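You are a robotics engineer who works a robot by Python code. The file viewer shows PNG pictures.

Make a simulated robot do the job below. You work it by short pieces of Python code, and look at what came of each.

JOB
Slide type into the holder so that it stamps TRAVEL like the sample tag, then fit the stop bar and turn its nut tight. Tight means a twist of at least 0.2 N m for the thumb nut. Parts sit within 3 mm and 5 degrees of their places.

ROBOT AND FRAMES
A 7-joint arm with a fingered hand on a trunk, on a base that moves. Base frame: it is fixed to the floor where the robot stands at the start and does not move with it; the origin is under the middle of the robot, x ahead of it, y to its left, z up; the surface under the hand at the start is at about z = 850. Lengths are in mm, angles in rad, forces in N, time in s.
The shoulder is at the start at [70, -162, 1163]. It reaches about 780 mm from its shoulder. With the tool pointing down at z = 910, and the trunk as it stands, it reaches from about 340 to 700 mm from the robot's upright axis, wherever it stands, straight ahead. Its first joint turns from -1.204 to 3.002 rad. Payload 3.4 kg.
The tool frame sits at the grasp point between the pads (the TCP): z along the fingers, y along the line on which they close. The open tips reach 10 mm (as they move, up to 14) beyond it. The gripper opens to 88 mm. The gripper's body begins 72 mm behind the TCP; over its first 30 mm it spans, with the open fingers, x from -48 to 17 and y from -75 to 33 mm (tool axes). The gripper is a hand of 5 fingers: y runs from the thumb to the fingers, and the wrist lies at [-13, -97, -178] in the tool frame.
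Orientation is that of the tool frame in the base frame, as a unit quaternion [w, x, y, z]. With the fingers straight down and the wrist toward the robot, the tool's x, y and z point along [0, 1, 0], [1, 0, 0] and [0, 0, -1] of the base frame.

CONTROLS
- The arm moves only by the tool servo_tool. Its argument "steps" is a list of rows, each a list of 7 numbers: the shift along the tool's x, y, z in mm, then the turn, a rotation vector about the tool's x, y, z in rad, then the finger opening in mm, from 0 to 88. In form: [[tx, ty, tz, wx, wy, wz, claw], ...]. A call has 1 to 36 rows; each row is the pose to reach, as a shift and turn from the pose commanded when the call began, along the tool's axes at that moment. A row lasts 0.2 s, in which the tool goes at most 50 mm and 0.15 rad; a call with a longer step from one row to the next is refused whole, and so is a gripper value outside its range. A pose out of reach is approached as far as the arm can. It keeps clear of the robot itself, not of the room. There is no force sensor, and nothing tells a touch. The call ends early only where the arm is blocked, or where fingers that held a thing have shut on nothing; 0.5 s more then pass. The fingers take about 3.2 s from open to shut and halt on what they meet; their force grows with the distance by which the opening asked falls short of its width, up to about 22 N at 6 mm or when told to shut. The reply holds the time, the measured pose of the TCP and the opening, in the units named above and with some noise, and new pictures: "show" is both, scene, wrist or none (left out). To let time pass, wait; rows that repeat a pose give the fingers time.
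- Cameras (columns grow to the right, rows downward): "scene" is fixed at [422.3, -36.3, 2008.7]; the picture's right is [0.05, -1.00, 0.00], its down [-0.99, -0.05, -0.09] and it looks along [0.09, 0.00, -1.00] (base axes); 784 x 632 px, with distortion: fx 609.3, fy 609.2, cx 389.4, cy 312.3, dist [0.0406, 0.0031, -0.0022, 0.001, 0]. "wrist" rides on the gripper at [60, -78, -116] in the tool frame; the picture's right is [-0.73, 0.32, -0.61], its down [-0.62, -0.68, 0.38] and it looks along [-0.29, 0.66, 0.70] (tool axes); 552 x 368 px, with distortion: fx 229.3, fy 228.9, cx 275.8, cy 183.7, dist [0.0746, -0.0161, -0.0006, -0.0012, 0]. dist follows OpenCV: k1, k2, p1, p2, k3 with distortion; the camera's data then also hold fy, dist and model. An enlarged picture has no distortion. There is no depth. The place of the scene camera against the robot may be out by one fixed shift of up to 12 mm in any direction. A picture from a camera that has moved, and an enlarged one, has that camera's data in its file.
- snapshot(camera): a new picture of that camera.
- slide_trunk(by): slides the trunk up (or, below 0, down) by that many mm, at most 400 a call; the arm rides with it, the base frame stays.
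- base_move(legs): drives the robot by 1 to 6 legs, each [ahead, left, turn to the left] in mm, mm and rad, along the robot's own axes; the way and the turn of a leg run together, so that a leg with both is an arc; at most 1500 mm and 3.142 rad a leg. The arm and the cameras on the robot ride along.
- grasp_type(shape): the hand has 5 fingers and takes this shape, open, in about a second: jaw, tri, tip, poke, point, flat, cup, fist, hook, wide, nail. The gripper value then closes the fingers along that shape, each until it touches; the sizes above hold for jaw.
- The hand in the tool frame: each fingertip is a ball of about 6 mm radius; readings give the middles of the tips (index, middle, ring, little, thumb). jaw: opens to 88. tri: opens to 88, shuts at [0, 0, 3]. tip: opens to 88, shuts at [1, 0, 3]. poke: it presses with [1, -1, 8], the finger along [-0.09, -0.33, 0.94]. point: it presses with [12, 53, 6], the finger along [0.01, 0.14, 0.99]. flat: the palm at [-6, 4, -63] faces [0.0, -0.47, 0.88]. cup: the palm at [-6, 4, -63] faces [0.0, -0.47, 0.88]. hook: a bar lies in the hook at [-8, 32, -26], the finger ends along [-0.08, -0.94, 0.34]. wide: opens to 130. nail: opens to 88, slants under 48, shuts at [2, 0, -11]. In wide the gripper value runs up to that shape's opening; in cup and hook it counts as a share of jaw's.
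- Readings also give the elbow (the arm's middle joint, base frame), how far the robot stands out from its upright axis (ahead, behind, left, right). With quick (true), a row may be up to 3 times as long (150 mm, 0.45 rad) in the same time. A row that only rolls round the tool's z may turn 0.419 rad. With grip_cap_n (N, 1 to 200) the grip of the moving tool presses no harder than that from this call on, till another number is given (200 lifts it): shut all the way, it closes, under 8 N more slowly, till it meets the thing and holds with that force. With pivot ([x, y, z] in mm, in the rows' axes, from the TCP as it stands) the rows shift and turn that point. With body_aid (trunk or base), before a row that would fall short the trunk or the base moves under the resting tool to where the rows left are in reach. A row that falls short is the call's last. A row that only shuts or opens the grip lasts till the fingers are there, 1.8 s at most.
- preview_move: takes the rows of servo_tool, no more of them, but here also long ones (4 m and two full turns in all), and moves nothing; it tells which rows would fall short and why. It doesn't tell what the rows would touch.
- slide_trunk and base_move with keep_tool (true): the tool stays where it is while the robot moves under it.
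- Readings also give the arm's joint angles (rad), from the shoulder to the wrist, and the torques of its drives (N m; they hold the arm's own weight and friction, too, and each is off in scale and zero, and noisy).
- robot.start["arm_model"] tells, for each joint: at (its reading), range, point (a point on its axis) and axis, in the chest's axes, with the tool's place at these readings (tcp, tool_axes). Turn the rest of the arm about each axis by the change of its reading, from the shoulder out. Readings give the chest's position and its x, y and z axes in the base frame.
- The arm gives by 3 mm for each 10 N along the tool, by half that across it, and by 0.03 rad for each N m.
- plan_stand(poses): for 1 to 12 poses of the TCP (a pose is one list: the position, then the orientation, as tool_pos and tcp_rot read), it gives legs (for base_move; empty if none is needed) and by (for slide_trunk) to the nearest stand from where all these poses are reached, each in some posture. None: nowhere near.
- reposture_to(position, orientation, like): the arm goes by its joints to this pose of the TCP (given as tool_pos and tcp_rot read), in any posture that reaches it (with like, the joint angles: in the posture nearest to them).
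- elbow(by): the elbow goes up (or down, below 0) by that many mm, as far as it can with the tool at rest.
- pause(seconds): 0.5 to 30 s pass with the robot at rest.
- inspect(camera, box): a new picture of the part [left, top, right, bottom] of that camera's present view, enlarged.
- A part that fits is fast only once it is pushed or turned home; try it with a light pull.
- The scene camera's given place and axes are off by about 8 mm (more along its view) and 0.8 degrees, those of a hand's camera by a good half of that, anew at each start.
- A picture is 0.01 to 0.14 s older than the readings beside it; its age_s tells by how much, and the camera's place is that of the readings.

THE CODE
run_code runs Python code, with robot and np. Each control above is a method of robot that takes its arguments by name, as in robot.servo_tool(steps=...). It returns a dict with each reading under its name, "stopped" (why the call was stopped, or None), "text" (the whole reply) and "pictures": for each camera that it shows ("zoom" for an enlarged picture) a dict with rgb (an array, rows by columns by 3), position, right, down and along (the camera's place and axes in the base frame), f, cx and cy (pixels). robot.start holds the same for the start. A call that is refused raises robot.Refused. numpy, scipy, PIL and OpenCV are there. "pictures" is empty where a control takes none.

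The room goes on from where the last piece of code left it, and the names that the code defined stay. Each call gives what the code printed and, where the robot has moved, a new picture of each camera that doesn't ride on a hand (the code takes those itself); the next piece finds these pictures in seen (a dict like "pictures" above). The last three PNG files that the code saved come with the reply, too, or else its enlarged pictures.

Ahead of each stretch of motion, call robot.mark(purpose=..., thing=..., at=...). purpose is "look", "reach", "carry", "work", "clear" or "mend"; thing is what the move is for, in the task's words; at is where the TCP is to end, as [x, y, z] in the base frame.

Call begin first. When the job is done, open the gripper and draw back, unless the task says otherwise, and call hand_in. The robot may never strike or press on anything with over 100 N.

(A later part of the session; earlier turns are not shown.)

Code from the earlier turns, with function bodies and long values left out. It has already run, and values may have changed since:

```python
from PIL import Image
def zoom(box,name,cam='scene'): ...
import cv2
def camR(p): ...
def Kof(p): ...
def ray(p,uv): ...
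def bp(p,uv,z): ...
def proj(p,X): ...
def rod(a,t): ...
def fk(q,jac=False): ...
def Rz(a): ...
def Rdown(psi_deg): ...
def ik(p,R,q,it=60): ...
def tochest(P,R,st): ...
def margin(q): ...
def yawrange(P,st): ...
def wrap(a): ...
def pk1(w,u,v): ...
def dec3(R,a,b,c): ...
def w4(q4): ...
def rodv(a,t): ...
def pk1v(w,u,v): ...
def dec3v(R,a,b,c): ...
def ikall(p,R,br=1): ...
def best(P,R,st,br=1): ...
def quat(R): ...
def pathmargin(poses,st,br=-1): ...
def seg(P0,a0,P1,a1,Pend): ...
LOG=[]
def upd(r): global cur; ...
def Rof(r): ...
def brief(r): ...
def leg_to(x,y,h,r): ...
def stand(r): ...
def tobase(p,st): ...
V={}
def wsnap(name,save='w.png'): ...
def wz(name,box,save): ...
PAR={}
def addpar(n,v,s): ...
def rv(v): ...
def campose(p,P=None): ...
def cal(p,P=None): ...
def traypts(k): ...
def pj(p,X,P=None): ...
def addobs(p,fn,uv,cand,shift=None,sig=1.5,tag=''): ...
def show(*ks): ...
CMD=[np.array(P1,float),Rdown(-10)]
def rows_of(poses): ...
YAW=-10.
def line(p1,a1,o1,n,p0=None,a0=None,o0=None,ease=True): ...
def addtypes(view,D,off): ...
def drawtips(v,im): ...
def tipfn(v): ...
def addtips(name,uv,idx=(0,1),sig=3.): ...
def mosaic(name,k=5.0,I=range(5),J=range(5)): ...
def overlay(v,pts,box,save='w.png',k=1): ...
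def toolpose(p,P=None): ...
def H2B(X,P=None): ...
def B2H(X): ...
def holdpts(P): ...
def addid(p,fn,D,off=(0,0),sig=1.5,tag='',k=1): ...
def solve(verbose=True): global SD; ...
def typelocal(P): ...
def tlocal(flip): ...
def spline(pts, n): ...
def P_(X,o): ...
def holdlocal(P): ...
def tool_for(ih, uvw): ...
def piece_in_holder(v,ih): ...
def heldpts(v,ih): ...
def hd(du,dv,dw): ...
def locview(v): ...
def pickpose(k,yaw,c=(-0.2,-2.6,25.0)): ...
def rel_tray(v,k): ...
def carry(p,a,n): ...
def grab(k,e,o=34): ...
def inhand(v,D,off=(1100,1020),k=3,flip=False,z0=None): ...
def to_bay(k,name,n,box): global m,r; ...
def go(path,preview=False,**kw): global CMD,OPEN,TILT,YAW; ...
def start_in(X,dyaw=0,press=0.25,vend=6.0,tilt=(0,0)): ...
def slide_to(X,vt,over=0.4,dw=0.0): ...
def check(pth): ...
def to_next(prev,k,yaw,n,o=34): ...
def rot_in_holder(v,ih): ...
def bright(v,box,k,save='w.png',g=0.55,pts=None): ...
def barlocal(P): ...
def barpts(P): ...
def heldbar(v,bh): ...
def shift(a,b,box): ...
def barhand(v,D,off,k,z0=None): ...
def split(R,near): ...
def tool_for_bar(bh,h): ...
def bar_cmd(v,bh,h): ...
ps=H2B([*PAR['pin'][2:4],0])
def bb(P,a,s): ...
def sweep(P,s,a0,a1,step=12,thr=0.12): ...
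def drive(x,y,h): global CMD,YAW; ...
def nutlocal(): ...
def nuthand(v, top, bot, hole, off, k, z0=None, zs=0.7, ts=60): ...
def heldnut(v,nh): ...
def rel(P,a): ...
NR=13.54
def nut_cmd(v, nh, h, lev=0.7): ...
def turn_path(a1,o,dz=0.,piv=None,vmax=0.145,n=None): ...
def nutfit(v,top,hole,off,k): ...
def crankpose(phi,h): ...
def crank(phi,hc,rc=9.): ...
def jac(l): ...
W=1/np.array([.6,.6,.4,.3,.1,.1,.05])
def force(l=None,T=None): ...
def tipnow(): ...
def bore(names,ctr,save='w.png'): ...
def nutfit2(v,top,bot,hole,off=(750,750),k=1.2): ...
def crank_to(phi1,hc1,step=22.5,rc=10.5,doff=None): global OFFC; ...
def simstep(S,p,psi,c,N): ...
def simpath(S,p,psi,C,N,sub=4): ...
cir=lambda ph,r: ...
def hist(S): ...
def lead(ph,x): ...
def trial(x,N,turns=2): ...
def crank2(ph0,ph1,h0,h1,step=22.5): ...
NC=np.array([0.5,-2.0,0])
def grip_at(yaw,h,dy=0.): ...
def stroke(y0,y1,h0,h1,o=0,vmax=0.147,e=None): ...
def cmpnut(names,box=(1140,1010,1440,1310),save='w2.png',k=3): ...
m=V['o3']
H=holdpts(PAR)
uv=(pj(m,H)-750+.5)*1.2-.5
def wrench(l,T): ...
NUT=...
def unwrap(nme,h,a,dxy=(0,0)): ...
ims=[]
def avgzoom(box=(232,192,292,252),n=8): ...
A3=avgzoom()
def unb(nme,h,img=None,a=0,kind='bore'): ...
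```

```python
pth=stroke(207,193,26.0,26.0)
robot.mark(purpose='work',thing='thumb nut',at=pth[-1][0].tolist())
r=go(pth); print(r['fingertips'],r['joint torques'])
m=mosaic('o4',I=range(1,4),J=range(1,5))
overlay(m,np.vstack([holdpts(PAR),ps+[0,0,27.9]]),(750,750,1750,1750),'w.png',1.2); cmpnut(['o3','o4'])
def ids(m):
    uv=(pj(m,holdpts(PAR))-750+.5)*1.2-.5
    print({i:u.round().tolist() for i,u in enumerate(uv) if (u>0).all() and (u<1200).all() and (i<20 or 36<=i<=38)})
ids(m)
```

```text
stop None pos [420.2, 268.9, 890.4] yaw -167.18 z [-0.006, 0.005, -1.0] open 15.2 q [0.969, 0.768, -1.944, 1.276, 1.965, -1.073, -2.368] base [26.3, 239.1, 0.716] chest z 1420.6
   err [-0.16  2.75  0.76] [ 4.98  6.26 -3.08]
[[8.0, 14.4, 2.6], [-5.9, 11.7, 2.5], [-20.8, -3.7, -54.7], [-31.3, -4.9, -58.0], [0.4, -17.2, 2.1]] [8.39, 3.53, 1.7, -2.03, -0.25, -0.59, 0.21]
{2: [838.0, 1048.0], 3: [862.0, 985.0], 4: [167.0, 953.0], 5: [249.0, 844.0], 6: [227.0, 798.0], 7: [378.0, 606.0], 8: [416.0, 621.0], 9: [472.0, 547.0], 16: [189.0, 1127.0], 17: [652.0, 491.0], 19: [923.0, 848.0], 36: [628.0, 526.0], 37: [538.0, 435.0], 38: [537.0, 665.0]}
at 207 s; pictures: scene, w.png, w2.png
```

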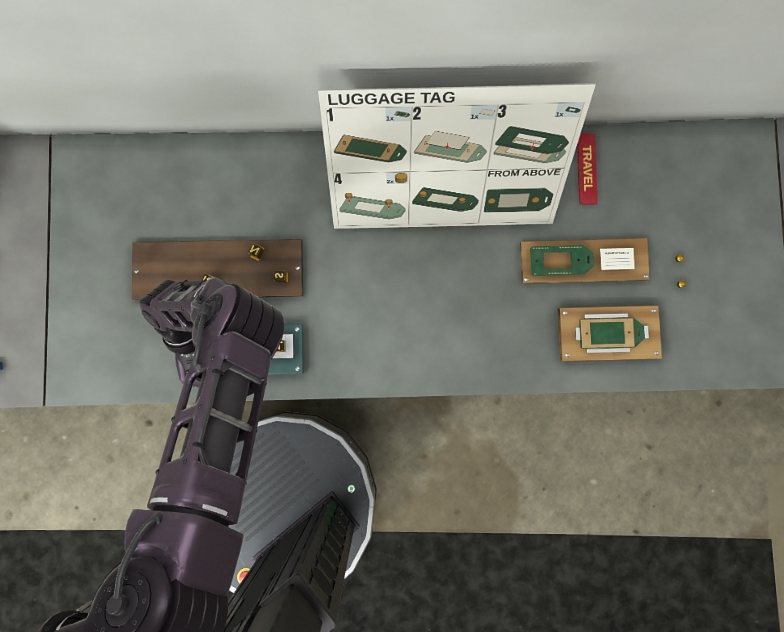

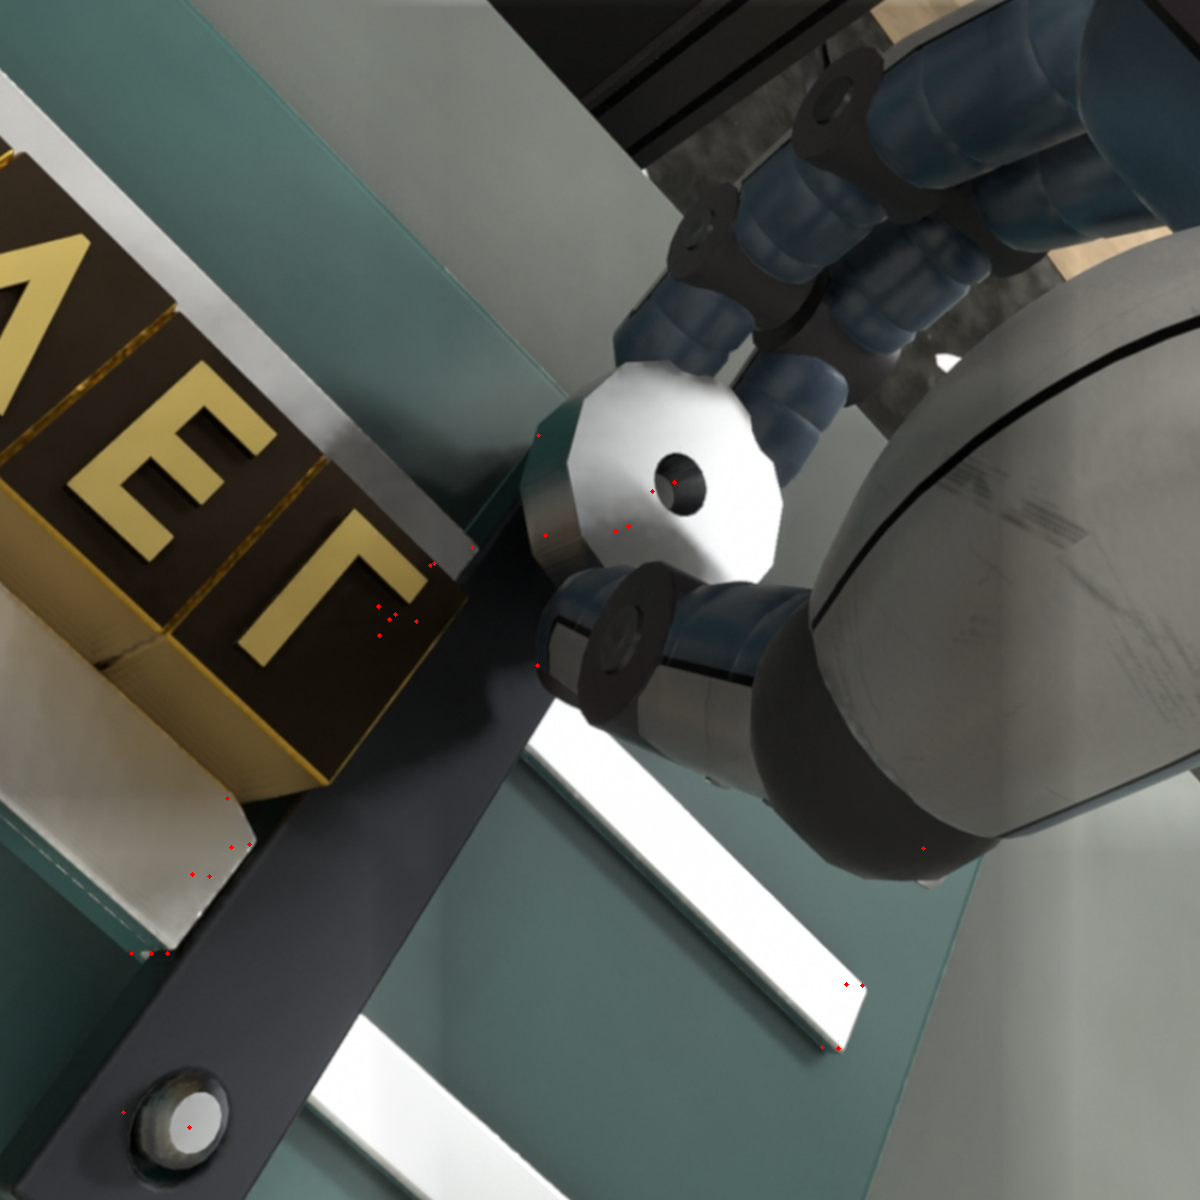

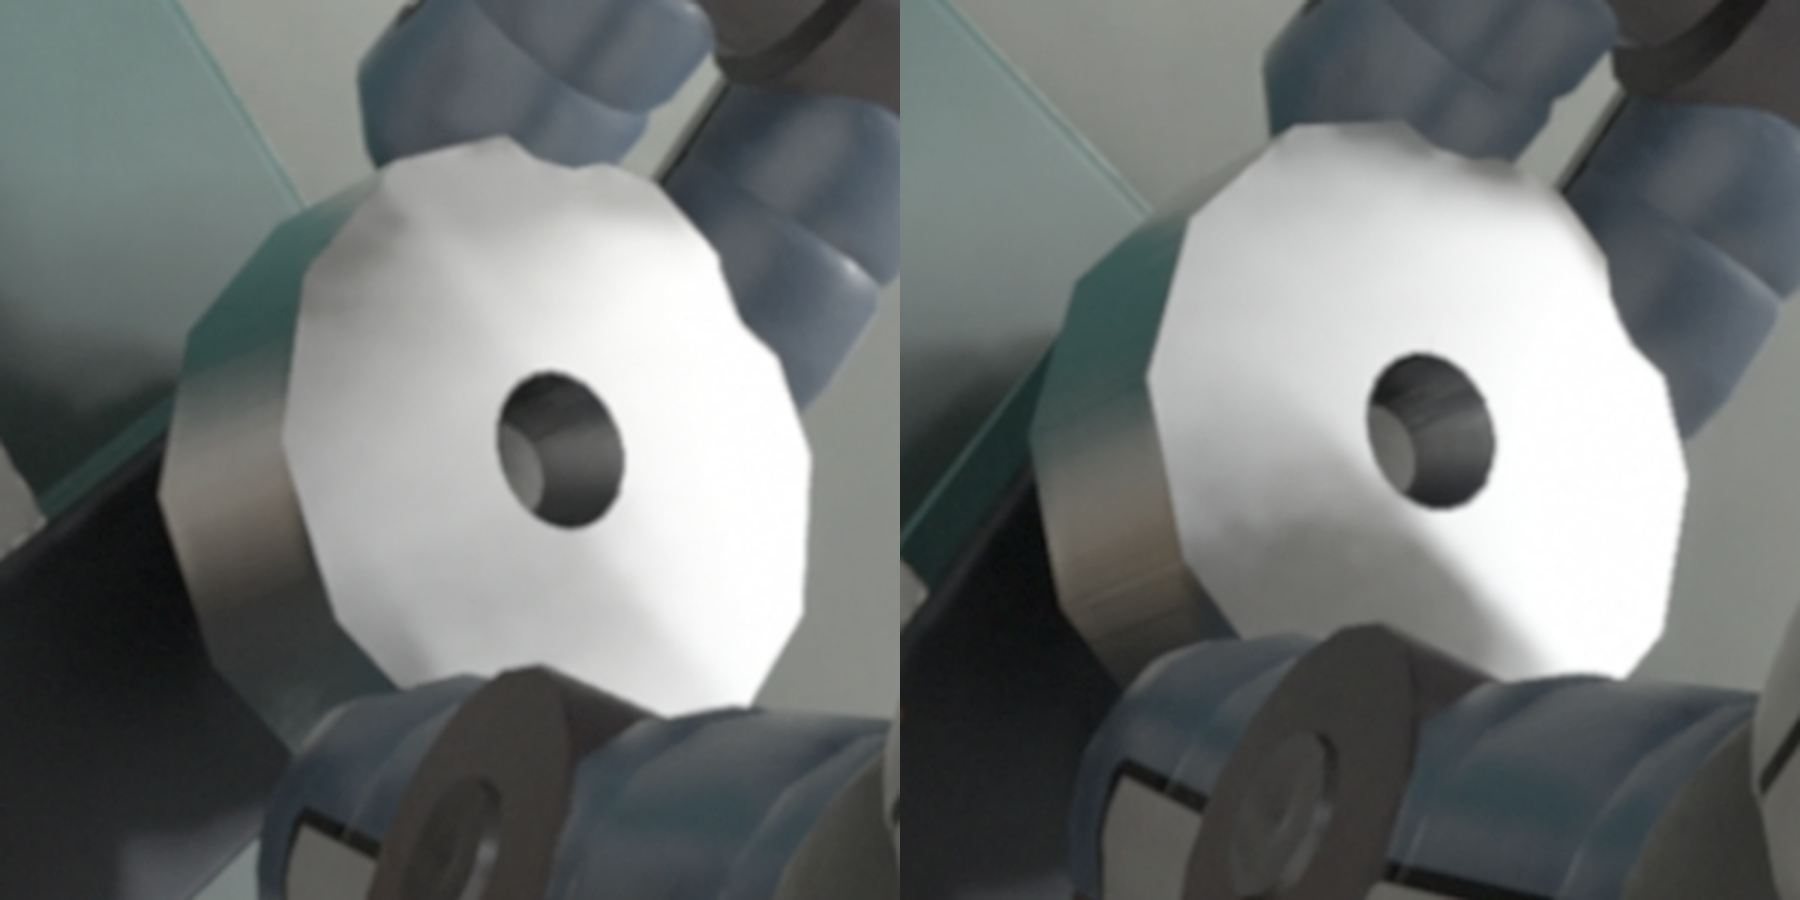

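```python
m=V['o4']
addid(m,holdpts,{16:(196,1123),4:(174,952),5:(257,843),6:(233,797),9:(479,549),2:(843,1051),3:(867,989)},(750,750),k=1.2,tag='o4'); locview(m)
x4=nutfit(m,[(502,122),(388,127),(291,217),(247,377),(285,555),(788,481),(763,637)],[(531,431)],(1140,1010),3)
for n in('o2','o3','o4'):
    pt,Rt=toolpose(V[n]); print(n,'stud in tool',(ps+[0,0,27.8]-pt)@Rt)
print(wrench(LOG[-1],np.array([9.77,1.1,3.48,-0.05,0.47,-0.41,0.10])))
def grip_at(yaw,h,dy=0.): return ps+[0,0,h]-Rdown(yaw)@(NC+[0,dy,0])+[0.8,np.interp(yaw,[25,105,193,285],[.6,.7,0,.4]),0]
pth=stroke(193,35,26.2,25.8)
if check(pth):
    robot.mark(purpose='work',thing='thumb nut',at=pth[-1][0].tolist())
    r=go(pth); print(r['fingertips'],r['joint torques'])
    m=mosaic('o5',I=range(1,4),J=range(1,5))
    overlay(m,np.vstack([holdpts(PAR),ps+[0,0,27.9]]),(750,750,1750,1750),'w.png',1.2); cmpnut(['o4','o5']); ids(m)
```

```text
vo4 [ 0.41 -0.65 -0.05 -2.08 -0.36  5.08] sd [0.12 0.16 0.37 3.11 3.65 1.68] maxres 1.1
nut top h 27.70 flat normal 24.4 (mod 30) [ 0.01 -0.05] maxres 6.9
o2 stud in tool [ 0.62 -1.81  0.12]
o3 stud in tool [ 0.48 -1.26 -1.18]
o4 stud in tool [ 2.04 -1.38 -1.18]
(array([ 2.42, -4.01, -3.35, -0.06]), array([0.55, 0.42, 1.1 , 0.06]))
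21 rows; max step 0.4 0.145
every row is in reach
stop None pos [423.9, 265.9, 891.6] yaw 34.87 z [-0.005, -0.002, -1.0] open 15.3 q [0.524, 1.025, -1.74, 1.873, 2.826, 0.962, -1.19] base [26.3, 239.1, 0.716] chest z 1420.8
   err [-0.44 -1.16  2.16] [-1.7   5.39 -2.23]
[[5.1, 14.1, 3.1], [-9.4, 12.0, 2.7], [-20.8, -3.7, -54.7], [-31.3, -4.9, -58.0], [-1.8, -16.6, 1.2]] [6.73, 6.04, 2.42, 0.3, -0.24, 0.56, 0.01]
{2: [463.0, 33.0], 3: [417.0, 43.0], 4: [924.0, 409.0], 5: [884.0, 436.0], 6: [891.0, 467.0], 7: [792.0, 536.0], 8: [769.0, 512.0], 9: [717.0, 547.0], 16: [948.0, 327.0], 17: [672.0, 499.0], 19: [256.0, 58.0], 36: [477.0, 512.0], 37: [539.0, 641.0], 38: [610.0, 441.0]}
at 212 s; pictures: scene, w.png, w2.png
```

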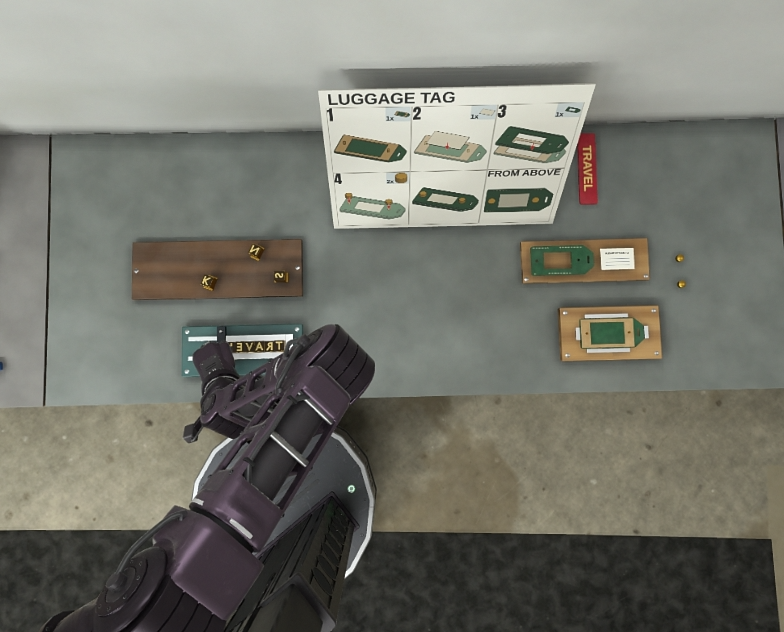

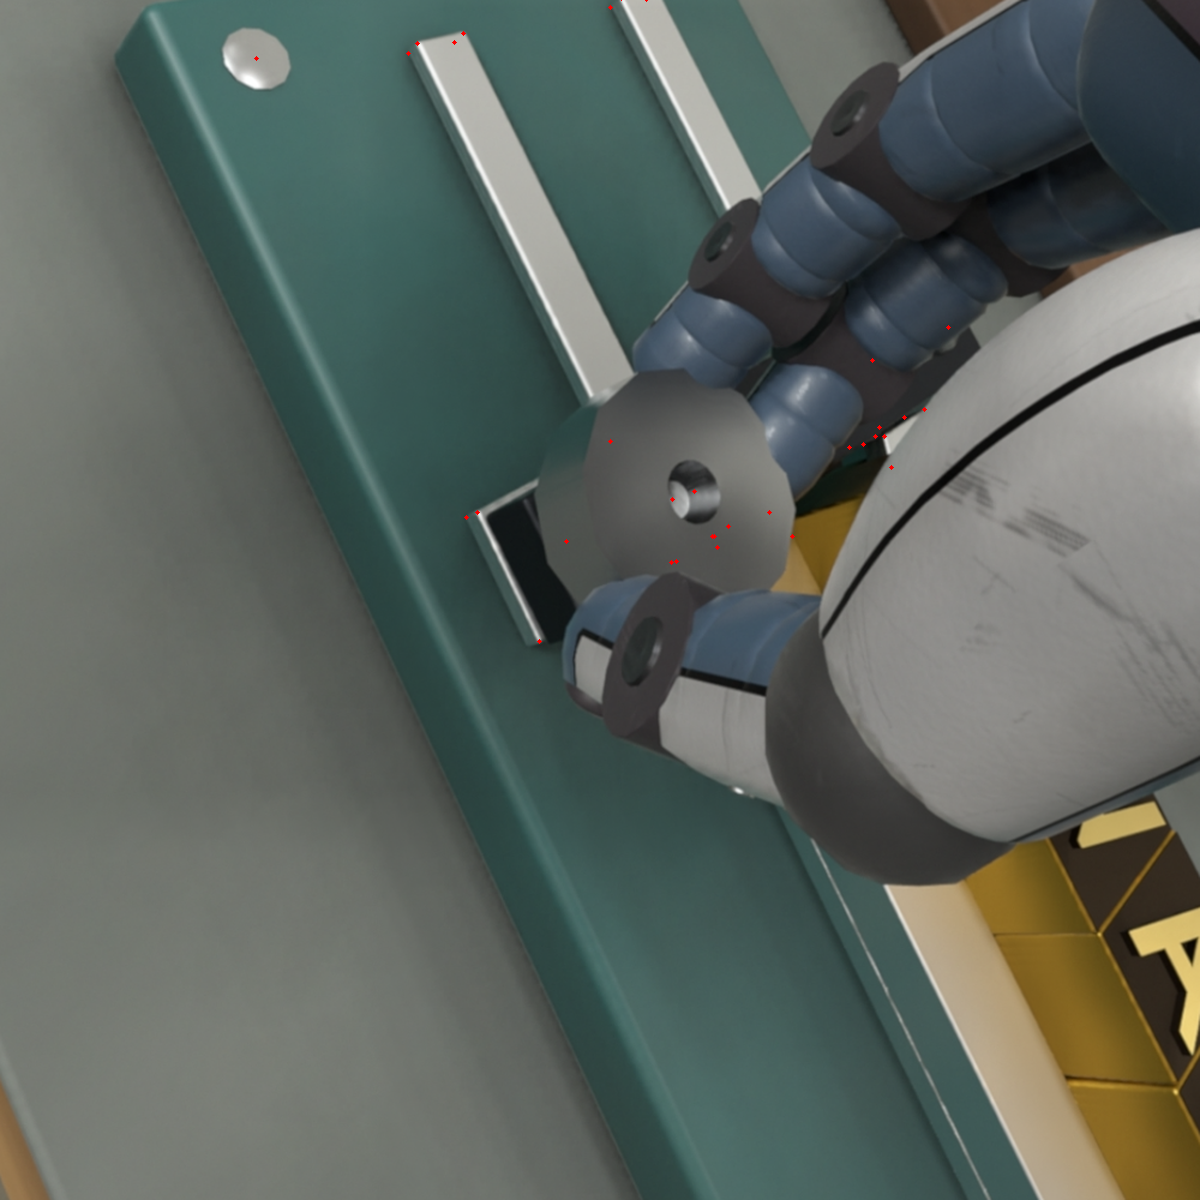

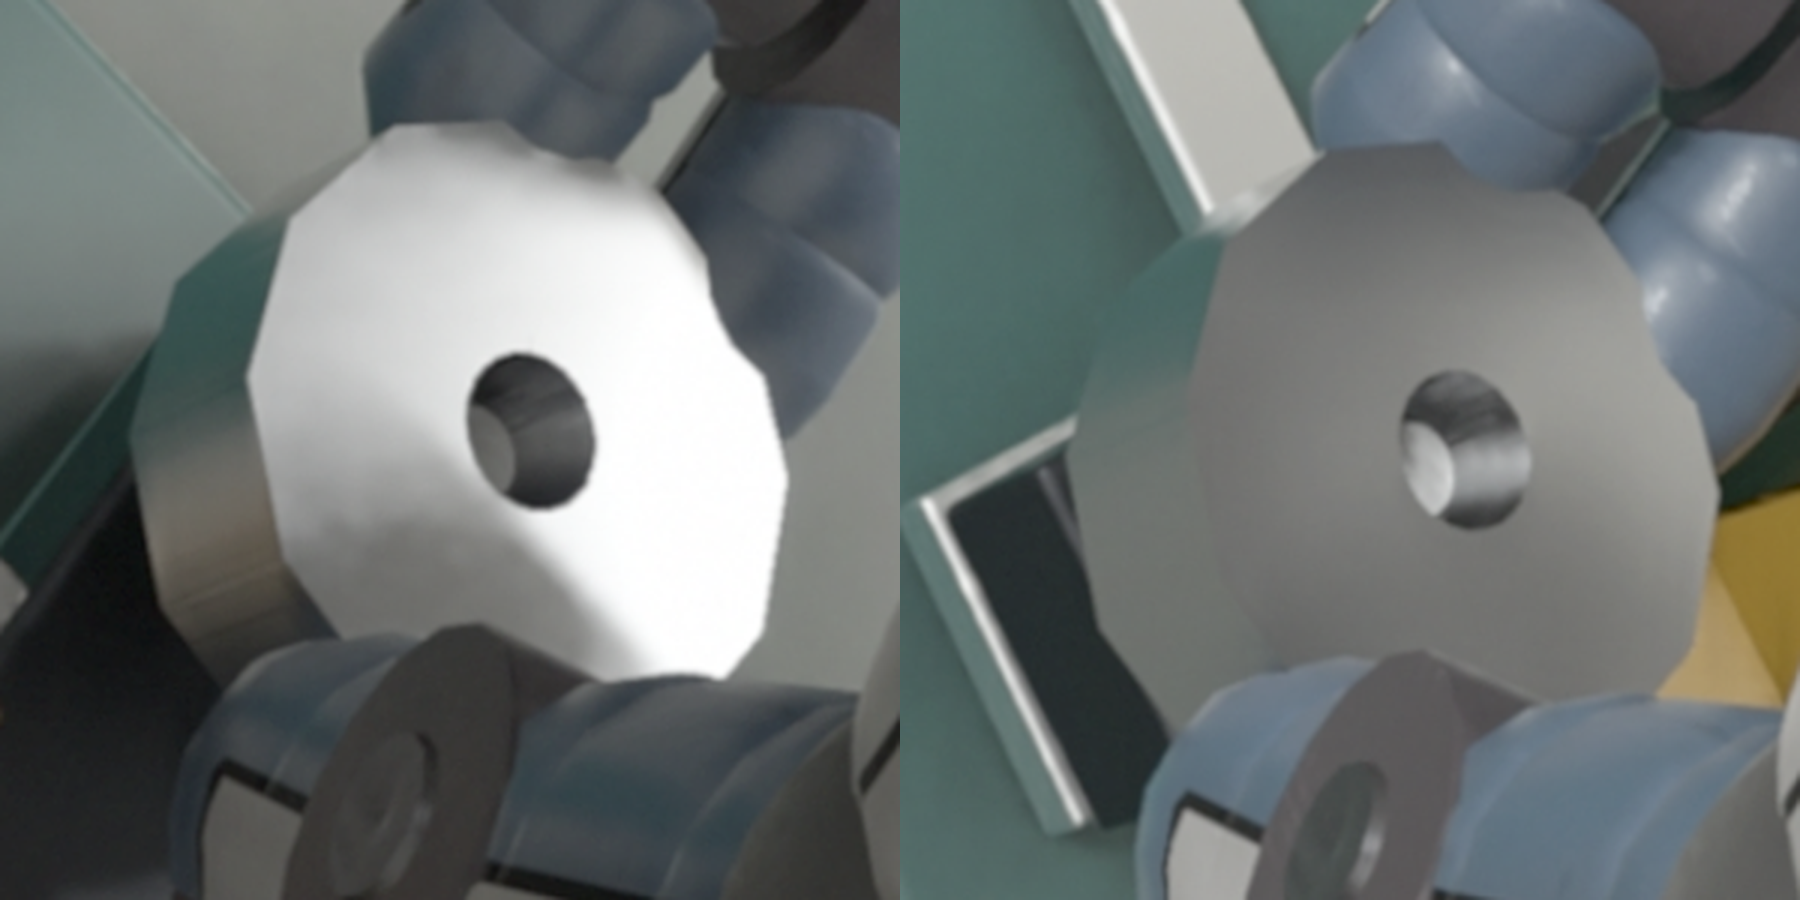

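```python
m=V['o5']
addid(m,holdpts,{19:(256,58),2:(465,32),3:(418,43),36:(477,513),37:(541,641),5:(884,438)},(750,750),k=1.2,tag='o5'); locview(m)
x5=nutfit(m,[(542,141),(424,150),(325,236),(290,396),(319,572),(820,497),(795,652)],[(565,449)],(1140,1010),3)
ims=[]
for nme,h in [('k5',28.3),('k6',27.9),('o2',28.2),('o3',27.8),('o4',27.7),('o5',x5[0])]:
    v=V[nme]; x0,y0=pj(v,(ps+[0,0,h])[None])[0].round().astype(int)
    a=v['rgb'][y0-35:y0+35,x0-35:x0+35].astype(float); a=(a/a[25:45,30:45].mean()*100).clip(0,255).astype(np.uint8)
    im=np.array(Image.fromarray(a).resize((560,560),Image.LANCZOS))
    t=np.linspace(0,2*np.pi,24,endpoint=False)
    for rr,hh,col in((3.3,h,(255,0,0)),(2.1,23.95,(0,255,0))):
        for u in (pj(v,ps+np.c_[rr*np.cos(t),rr*np.sin(t),0*t+hh])-[x0-35,y0-35]+.5)*8-.5: cv2.circle(im,tuple(int(z) for z in u.round()),2,col,-1)
    ims.append(im)
Image.fromarray(np.vstack([np.hstack(ims[:3]),np.hstack(ims[3:])])).save('w.png')
```

```text
vo5 [ 0.11  0.14 -0.27 -0.83 -0.73  0.4 ] sd [0.25 0.14 0.35 3.35 3.68 2.54] maxres 0.9
nut top h 27.49 flat normal 16.0 (mod 30) [0.01 0.14] maxres 5.5
at 212 s; pictures: w.png
```

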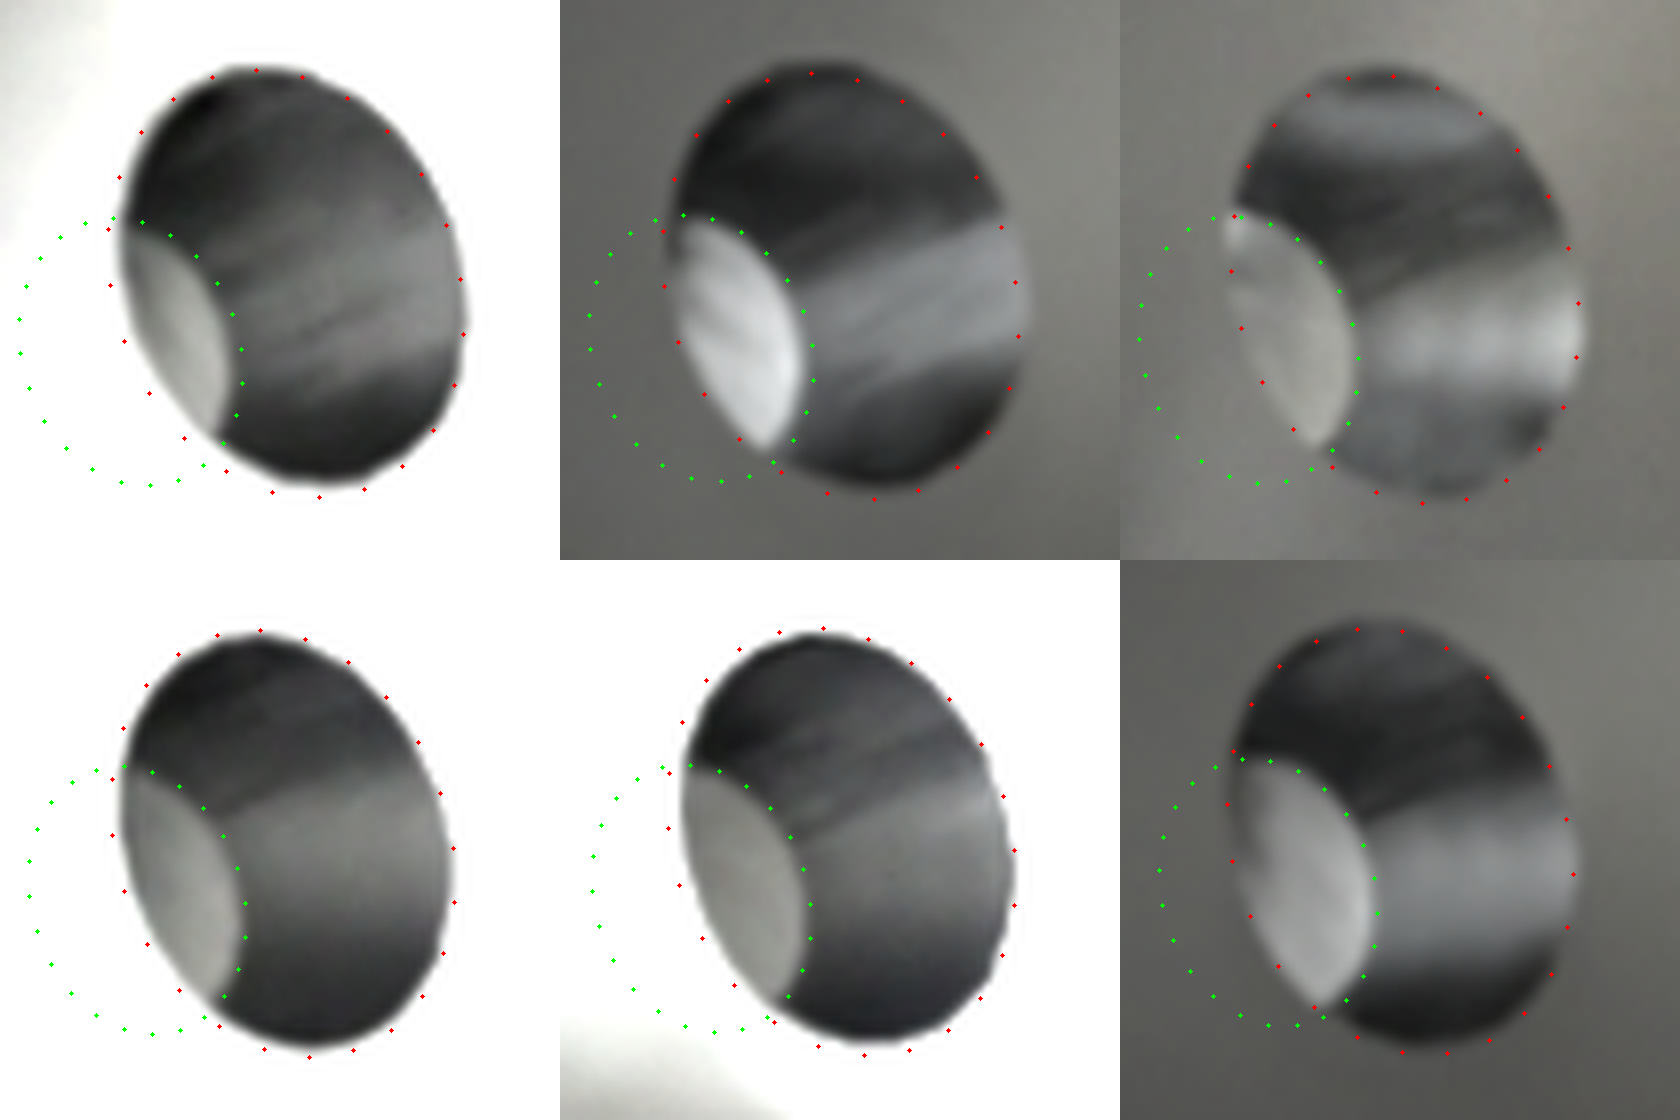

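```python
v=V['o4']; pt,Rt=toolpose(v); cv_=cal(v)
def tool_ray(px):
    u=(np.array(px,float)+.5)/1.2-.5+750
    a=bp(cv_,u,880.); o=(cv_['position']-pt)@Rt; dd=(a-pt)@Rt-o; return o,dd
for nm,px,xs in (('thumb disc',(620,637),(7,8.5,10)),('disc top',(657,563),(8.5,)),('disc bottom',(596,724),(8.5,)),('nail corner',(556,620),(3,4.5,6)),('nail corner2',(548,675),(-1,1,3)),('idx disc',(698,232),(13,14.5,16))):
    o,dd=tool_ray(px)
    print(nm,[np.round(o+dd*(x-o[0])/dd[0],1).tolist() for x in xs])
o,dd=tool_ray((592,628)); print('ball',o+dd*(0.4-o[0])/dd[0],'r',60/1.2*np.linalg.norm(dd*(0.4-o[0])/dd[0])/1146*.97)
print('L corner',bp(cv_,(np.array([466,598.])+.5)/1.2-.5+750,ps[2]+25.6)-ps)
```

```text
thumb disc [[7.0, -23.9, -12.0], [8.5, -25.3, -15.0], [10.0, -26.8, -18.0]]
disc top [[8.5, -18.4, -16.0]]
disc bottom [[8.5, -33.3, -17.0]]
nail corner [[3.0, -15.4, 10.8], [4.5, -17.0, 7.4], [6.0, -18.5, 4.0]]
nail corner2 [[-1.0, -18.4, 15.8], [1.0, -20.3, 11.5], [3.0, -22.1, 7.1]]
idx disc [[13.0, 25.0, -2.8], [14.5, 21.8, -6.5], [16.0, 18.5, -10.2]]
ball [  0.4  -15.31   7.73] r 6.152381727703292
L corner [24.48 -8.94 25.6 ]
at 212 s; pictures: none, as the robot has not moved
```

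```python
def rewind(y1,h1,o=32):
    y0=YAW; ctr=lambda h:ps+[0.8,0.4,h]; c=CMD[0]; h0=c[2]-ps[2]; HT=38.5; g=grip_at(y1,h1)
    mix=lambda a,t,h:np.r_[(a[:2]*(1-t)+ctr(0)[:2]*t),ps[2]+h]
    p=[(c,y0,o)]+[(mix(c,t,h0+(HT-h0)*f),y0+a,o) for t,f,a in((.6,.2,3),(1,.55,10),(1,.85,18),(1,1,26.3))]
    a,b=y0+26.3,y1-26.3; n=int(np.ceil((b-a)/23.5+.7)); w=np.ones(n); w[0]=w[-1]=.65
    p+=[(ctr(HT),a+(b-a)*t,o) for t in np.cumsum(w)/w.sum()]
    p+=[(mix(g,t,h1+(HT-h1)*f),y1-a,o) for t,f,a in((1,.85,18),(1,.55,10),(.7,.2,3),(0,0,0))]
    return p+[(g,y1,0)]
def shot(nme,prev,h=27.4):
    print(cur['fingertips'],cur['joint torques'])
    m=mosaic(nme,I=range(1,4),J=range(1,5))
    overlay(m,np.vstack([holdpts(PAR),ps+[0,0,h]]),(750,750,1750,1750),'w.png',1.2); cmpnut([prev,nme]); ids(m); return m
pth=rewind(293,26.7)
if check(pth):
    robot.mark(purpose='reach',thing='thumb nut',at=pth[-1][0].tolist())
    r=go(pth); m=shot('p1','o5')
    if not r['stopped'] and 14<r['opening']<21:
        pth=stroke(293,195,26.5,26.2)
        robot.mark(purpose='work',thing='thumb nut',at=pth[-1][0].tolist())
        r=go(pth); m=shot('p2','p1')
```

```text
20 rows; max step 4.5 0.385
every row is in reach
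stop None pos [422.0, 263.8, 890.2] yaw -67.04 z [-0.003, 0.004, -1.0] open 14.9 q [1.14, 0.497, -2.377, 1.62, 1.107, -1.302, -2.892] base [26.3, 239.1, 0.716] chest z 1422.1
   err [-0.74 -0.28 -0.14] [ 3.52  2.76 -0.75]
[[7.1, 12.9, 2.9], [-9.8, 11.1, 3.7], [-21.2, -5.4, -54.3], [-29.7, -6.3, -58.6], [-0.6, -18.3, 1.7]] [11.52, 0.53, 2.39, -1.32, -0.03, -0.69, 0.13]
{4: [373.0, 83.0], 5: [424.0, 153.0], 6: [456.0, 150.0], 7: [562.0, 299.0], 8: [548.0, 327.0], 9: [597.0, 396.0], 13: [992.0, 51.0], 15: [1023.0, 24.0], 16: [286.0, 32.0], 17: [678.0, 502.0], 19: [100.0, 1127.0], 36: [571.0, 651.0], 37: [654.0, 563.0], 38: [463.0, 501.0]}
stop None pos [421.0, 266.9, 889.5] yaw -165.14 z [-0.003, 0.002, -1.0] open 14.0 q [0.962, 0.766, -1.932, 1.278, 1.934, -1.089, -2.377] base [26.3, 239.0, 0.716] chest z 1420.1
   err [ 0.64  1.21 -0.34] [ 2.43  3.17 -2.39]
[[4.5, 13.5, 4.5], [-9.7, 11.6, 3.7], [-20.7, -3.4, -54.8], [-31.2, -3.7, -59.7], [-1.0, -17.3, 1.4]] [10.86, 3.37, 2.53, -1.0, 0.08, -0.69, 0.2]
{2: [845.0, 1067.0], 3: [870.0, 1004.0], 4: [180.0, 938.0], 5: [263.0, 833.0], 6: [243.0, 786.0], 7: [397.0, 602.0], 8: [434.0, 619.0], 9: [491.0, 547.0], 16: [196.0, 1112.0], 17: [672.0, 496.0], 19: [935.0, 869.0], 36: [647.0, 533.0], 37: [560.0, 439.0], 38: [553.0, 668.0]}
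at 222 s; pictures: scene, w.png, w2.png
```

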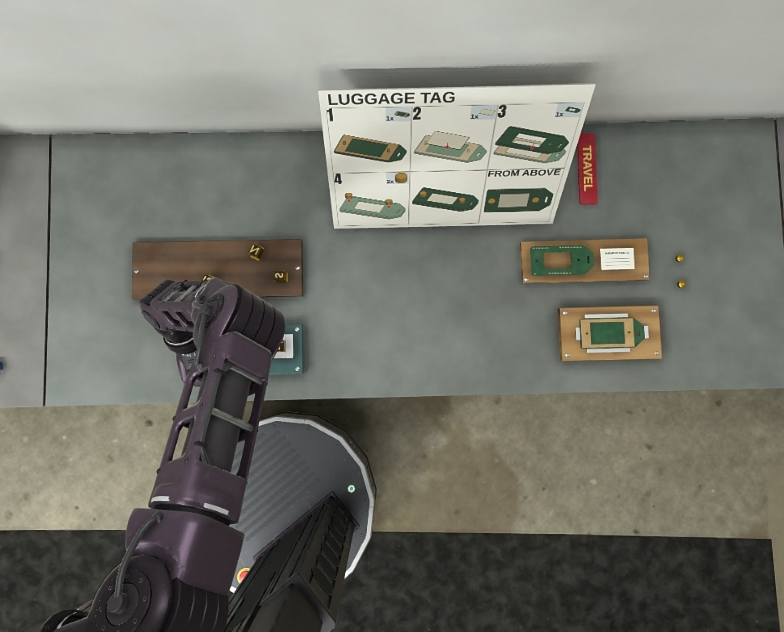

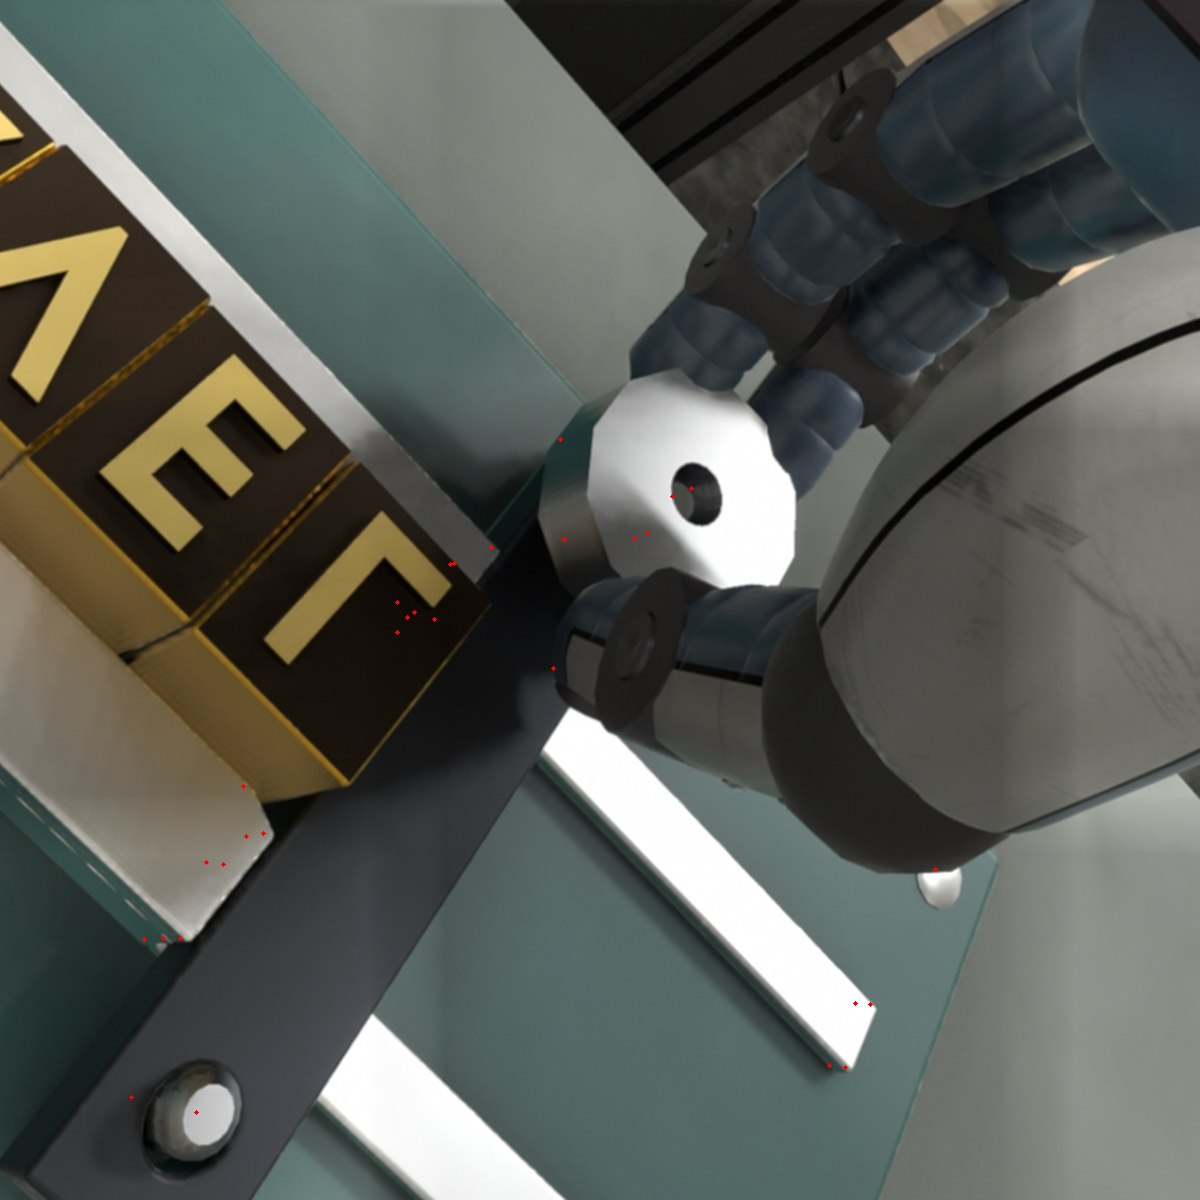

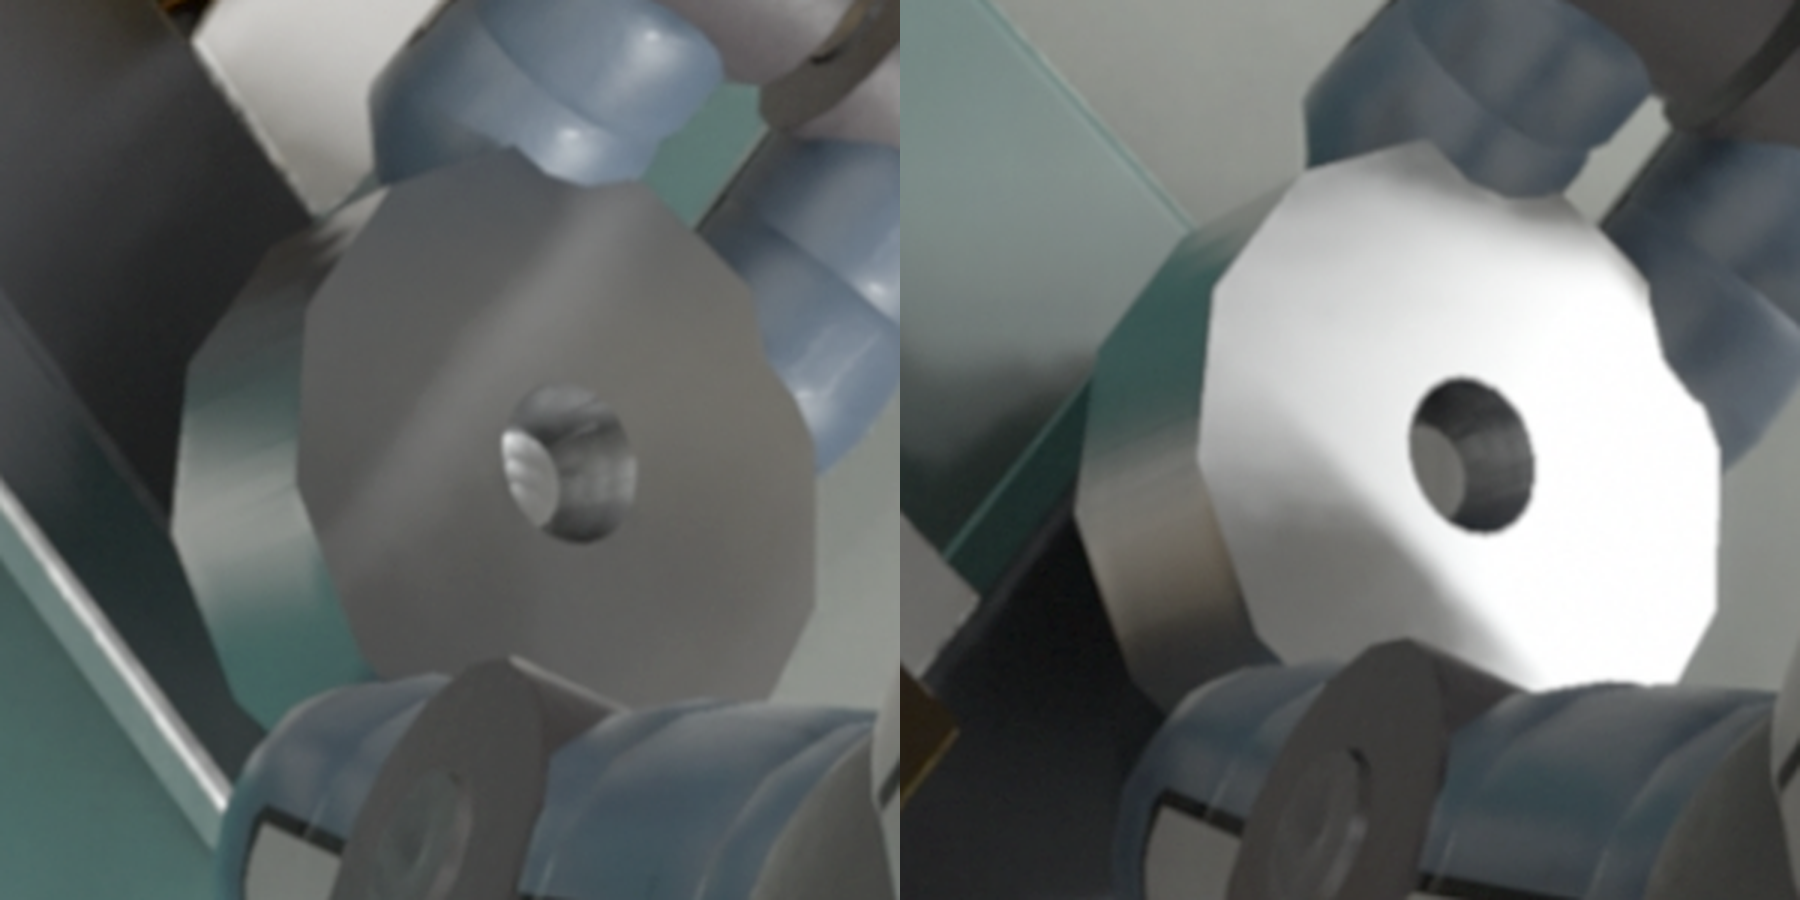

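```python
pth=stroke(195,25,26.2,25.2)
if check(pth):
    robot.mark(purpose='work',thing='thumb nut',at=pth[-1][0].tolist())
    r=go(pth); m=shot('p3','p2',26.8)
```

```text
23 rows; max step 0.4 0.141
every row is in reach
stop None pos [423.9, 265.1, 889.2] yaw 24.75 z [-0.003, 0.007, -1.0] open 13.0 q [-0.454, 0.279, -0.04, 1.876, -0.099, -0.82, 0.567] base [26.3, 239.1, 0.716] chest z 1421.5
   err [-0.54 -1.6   0.36] [ 6.6   2.91 -4.36]
[[7.6, 12.0, 3.4], [-8.8, 10.9, 3.6], [-20.8, -2.5, -55.1], [-31.2, -3.7, -59.7], [-3.1, -16.9, 2.2]] [1.61, 2.51, 3.61, 2.71, -1.02, 0.49, 0.03]
{2: [374.0, 33.0], 3: [328.0, 53.0], 4: [891.0, 346.0], 5: [857.0, 381.0], 6: [868.0, 412.0], 7: [783.0, 502.0], 8: [758.0, 482.0], 9: [712.0, 529.0], 16: [905.0, 260.0], 17: [668.0, 504.0], 19: [161.0, 100.0], 36: [469.0, 536.0], 37: [550.0, 653.0], 38: [589.0, 435.0]}
at 228 s; pictures: scene, w.png, w2.png
```

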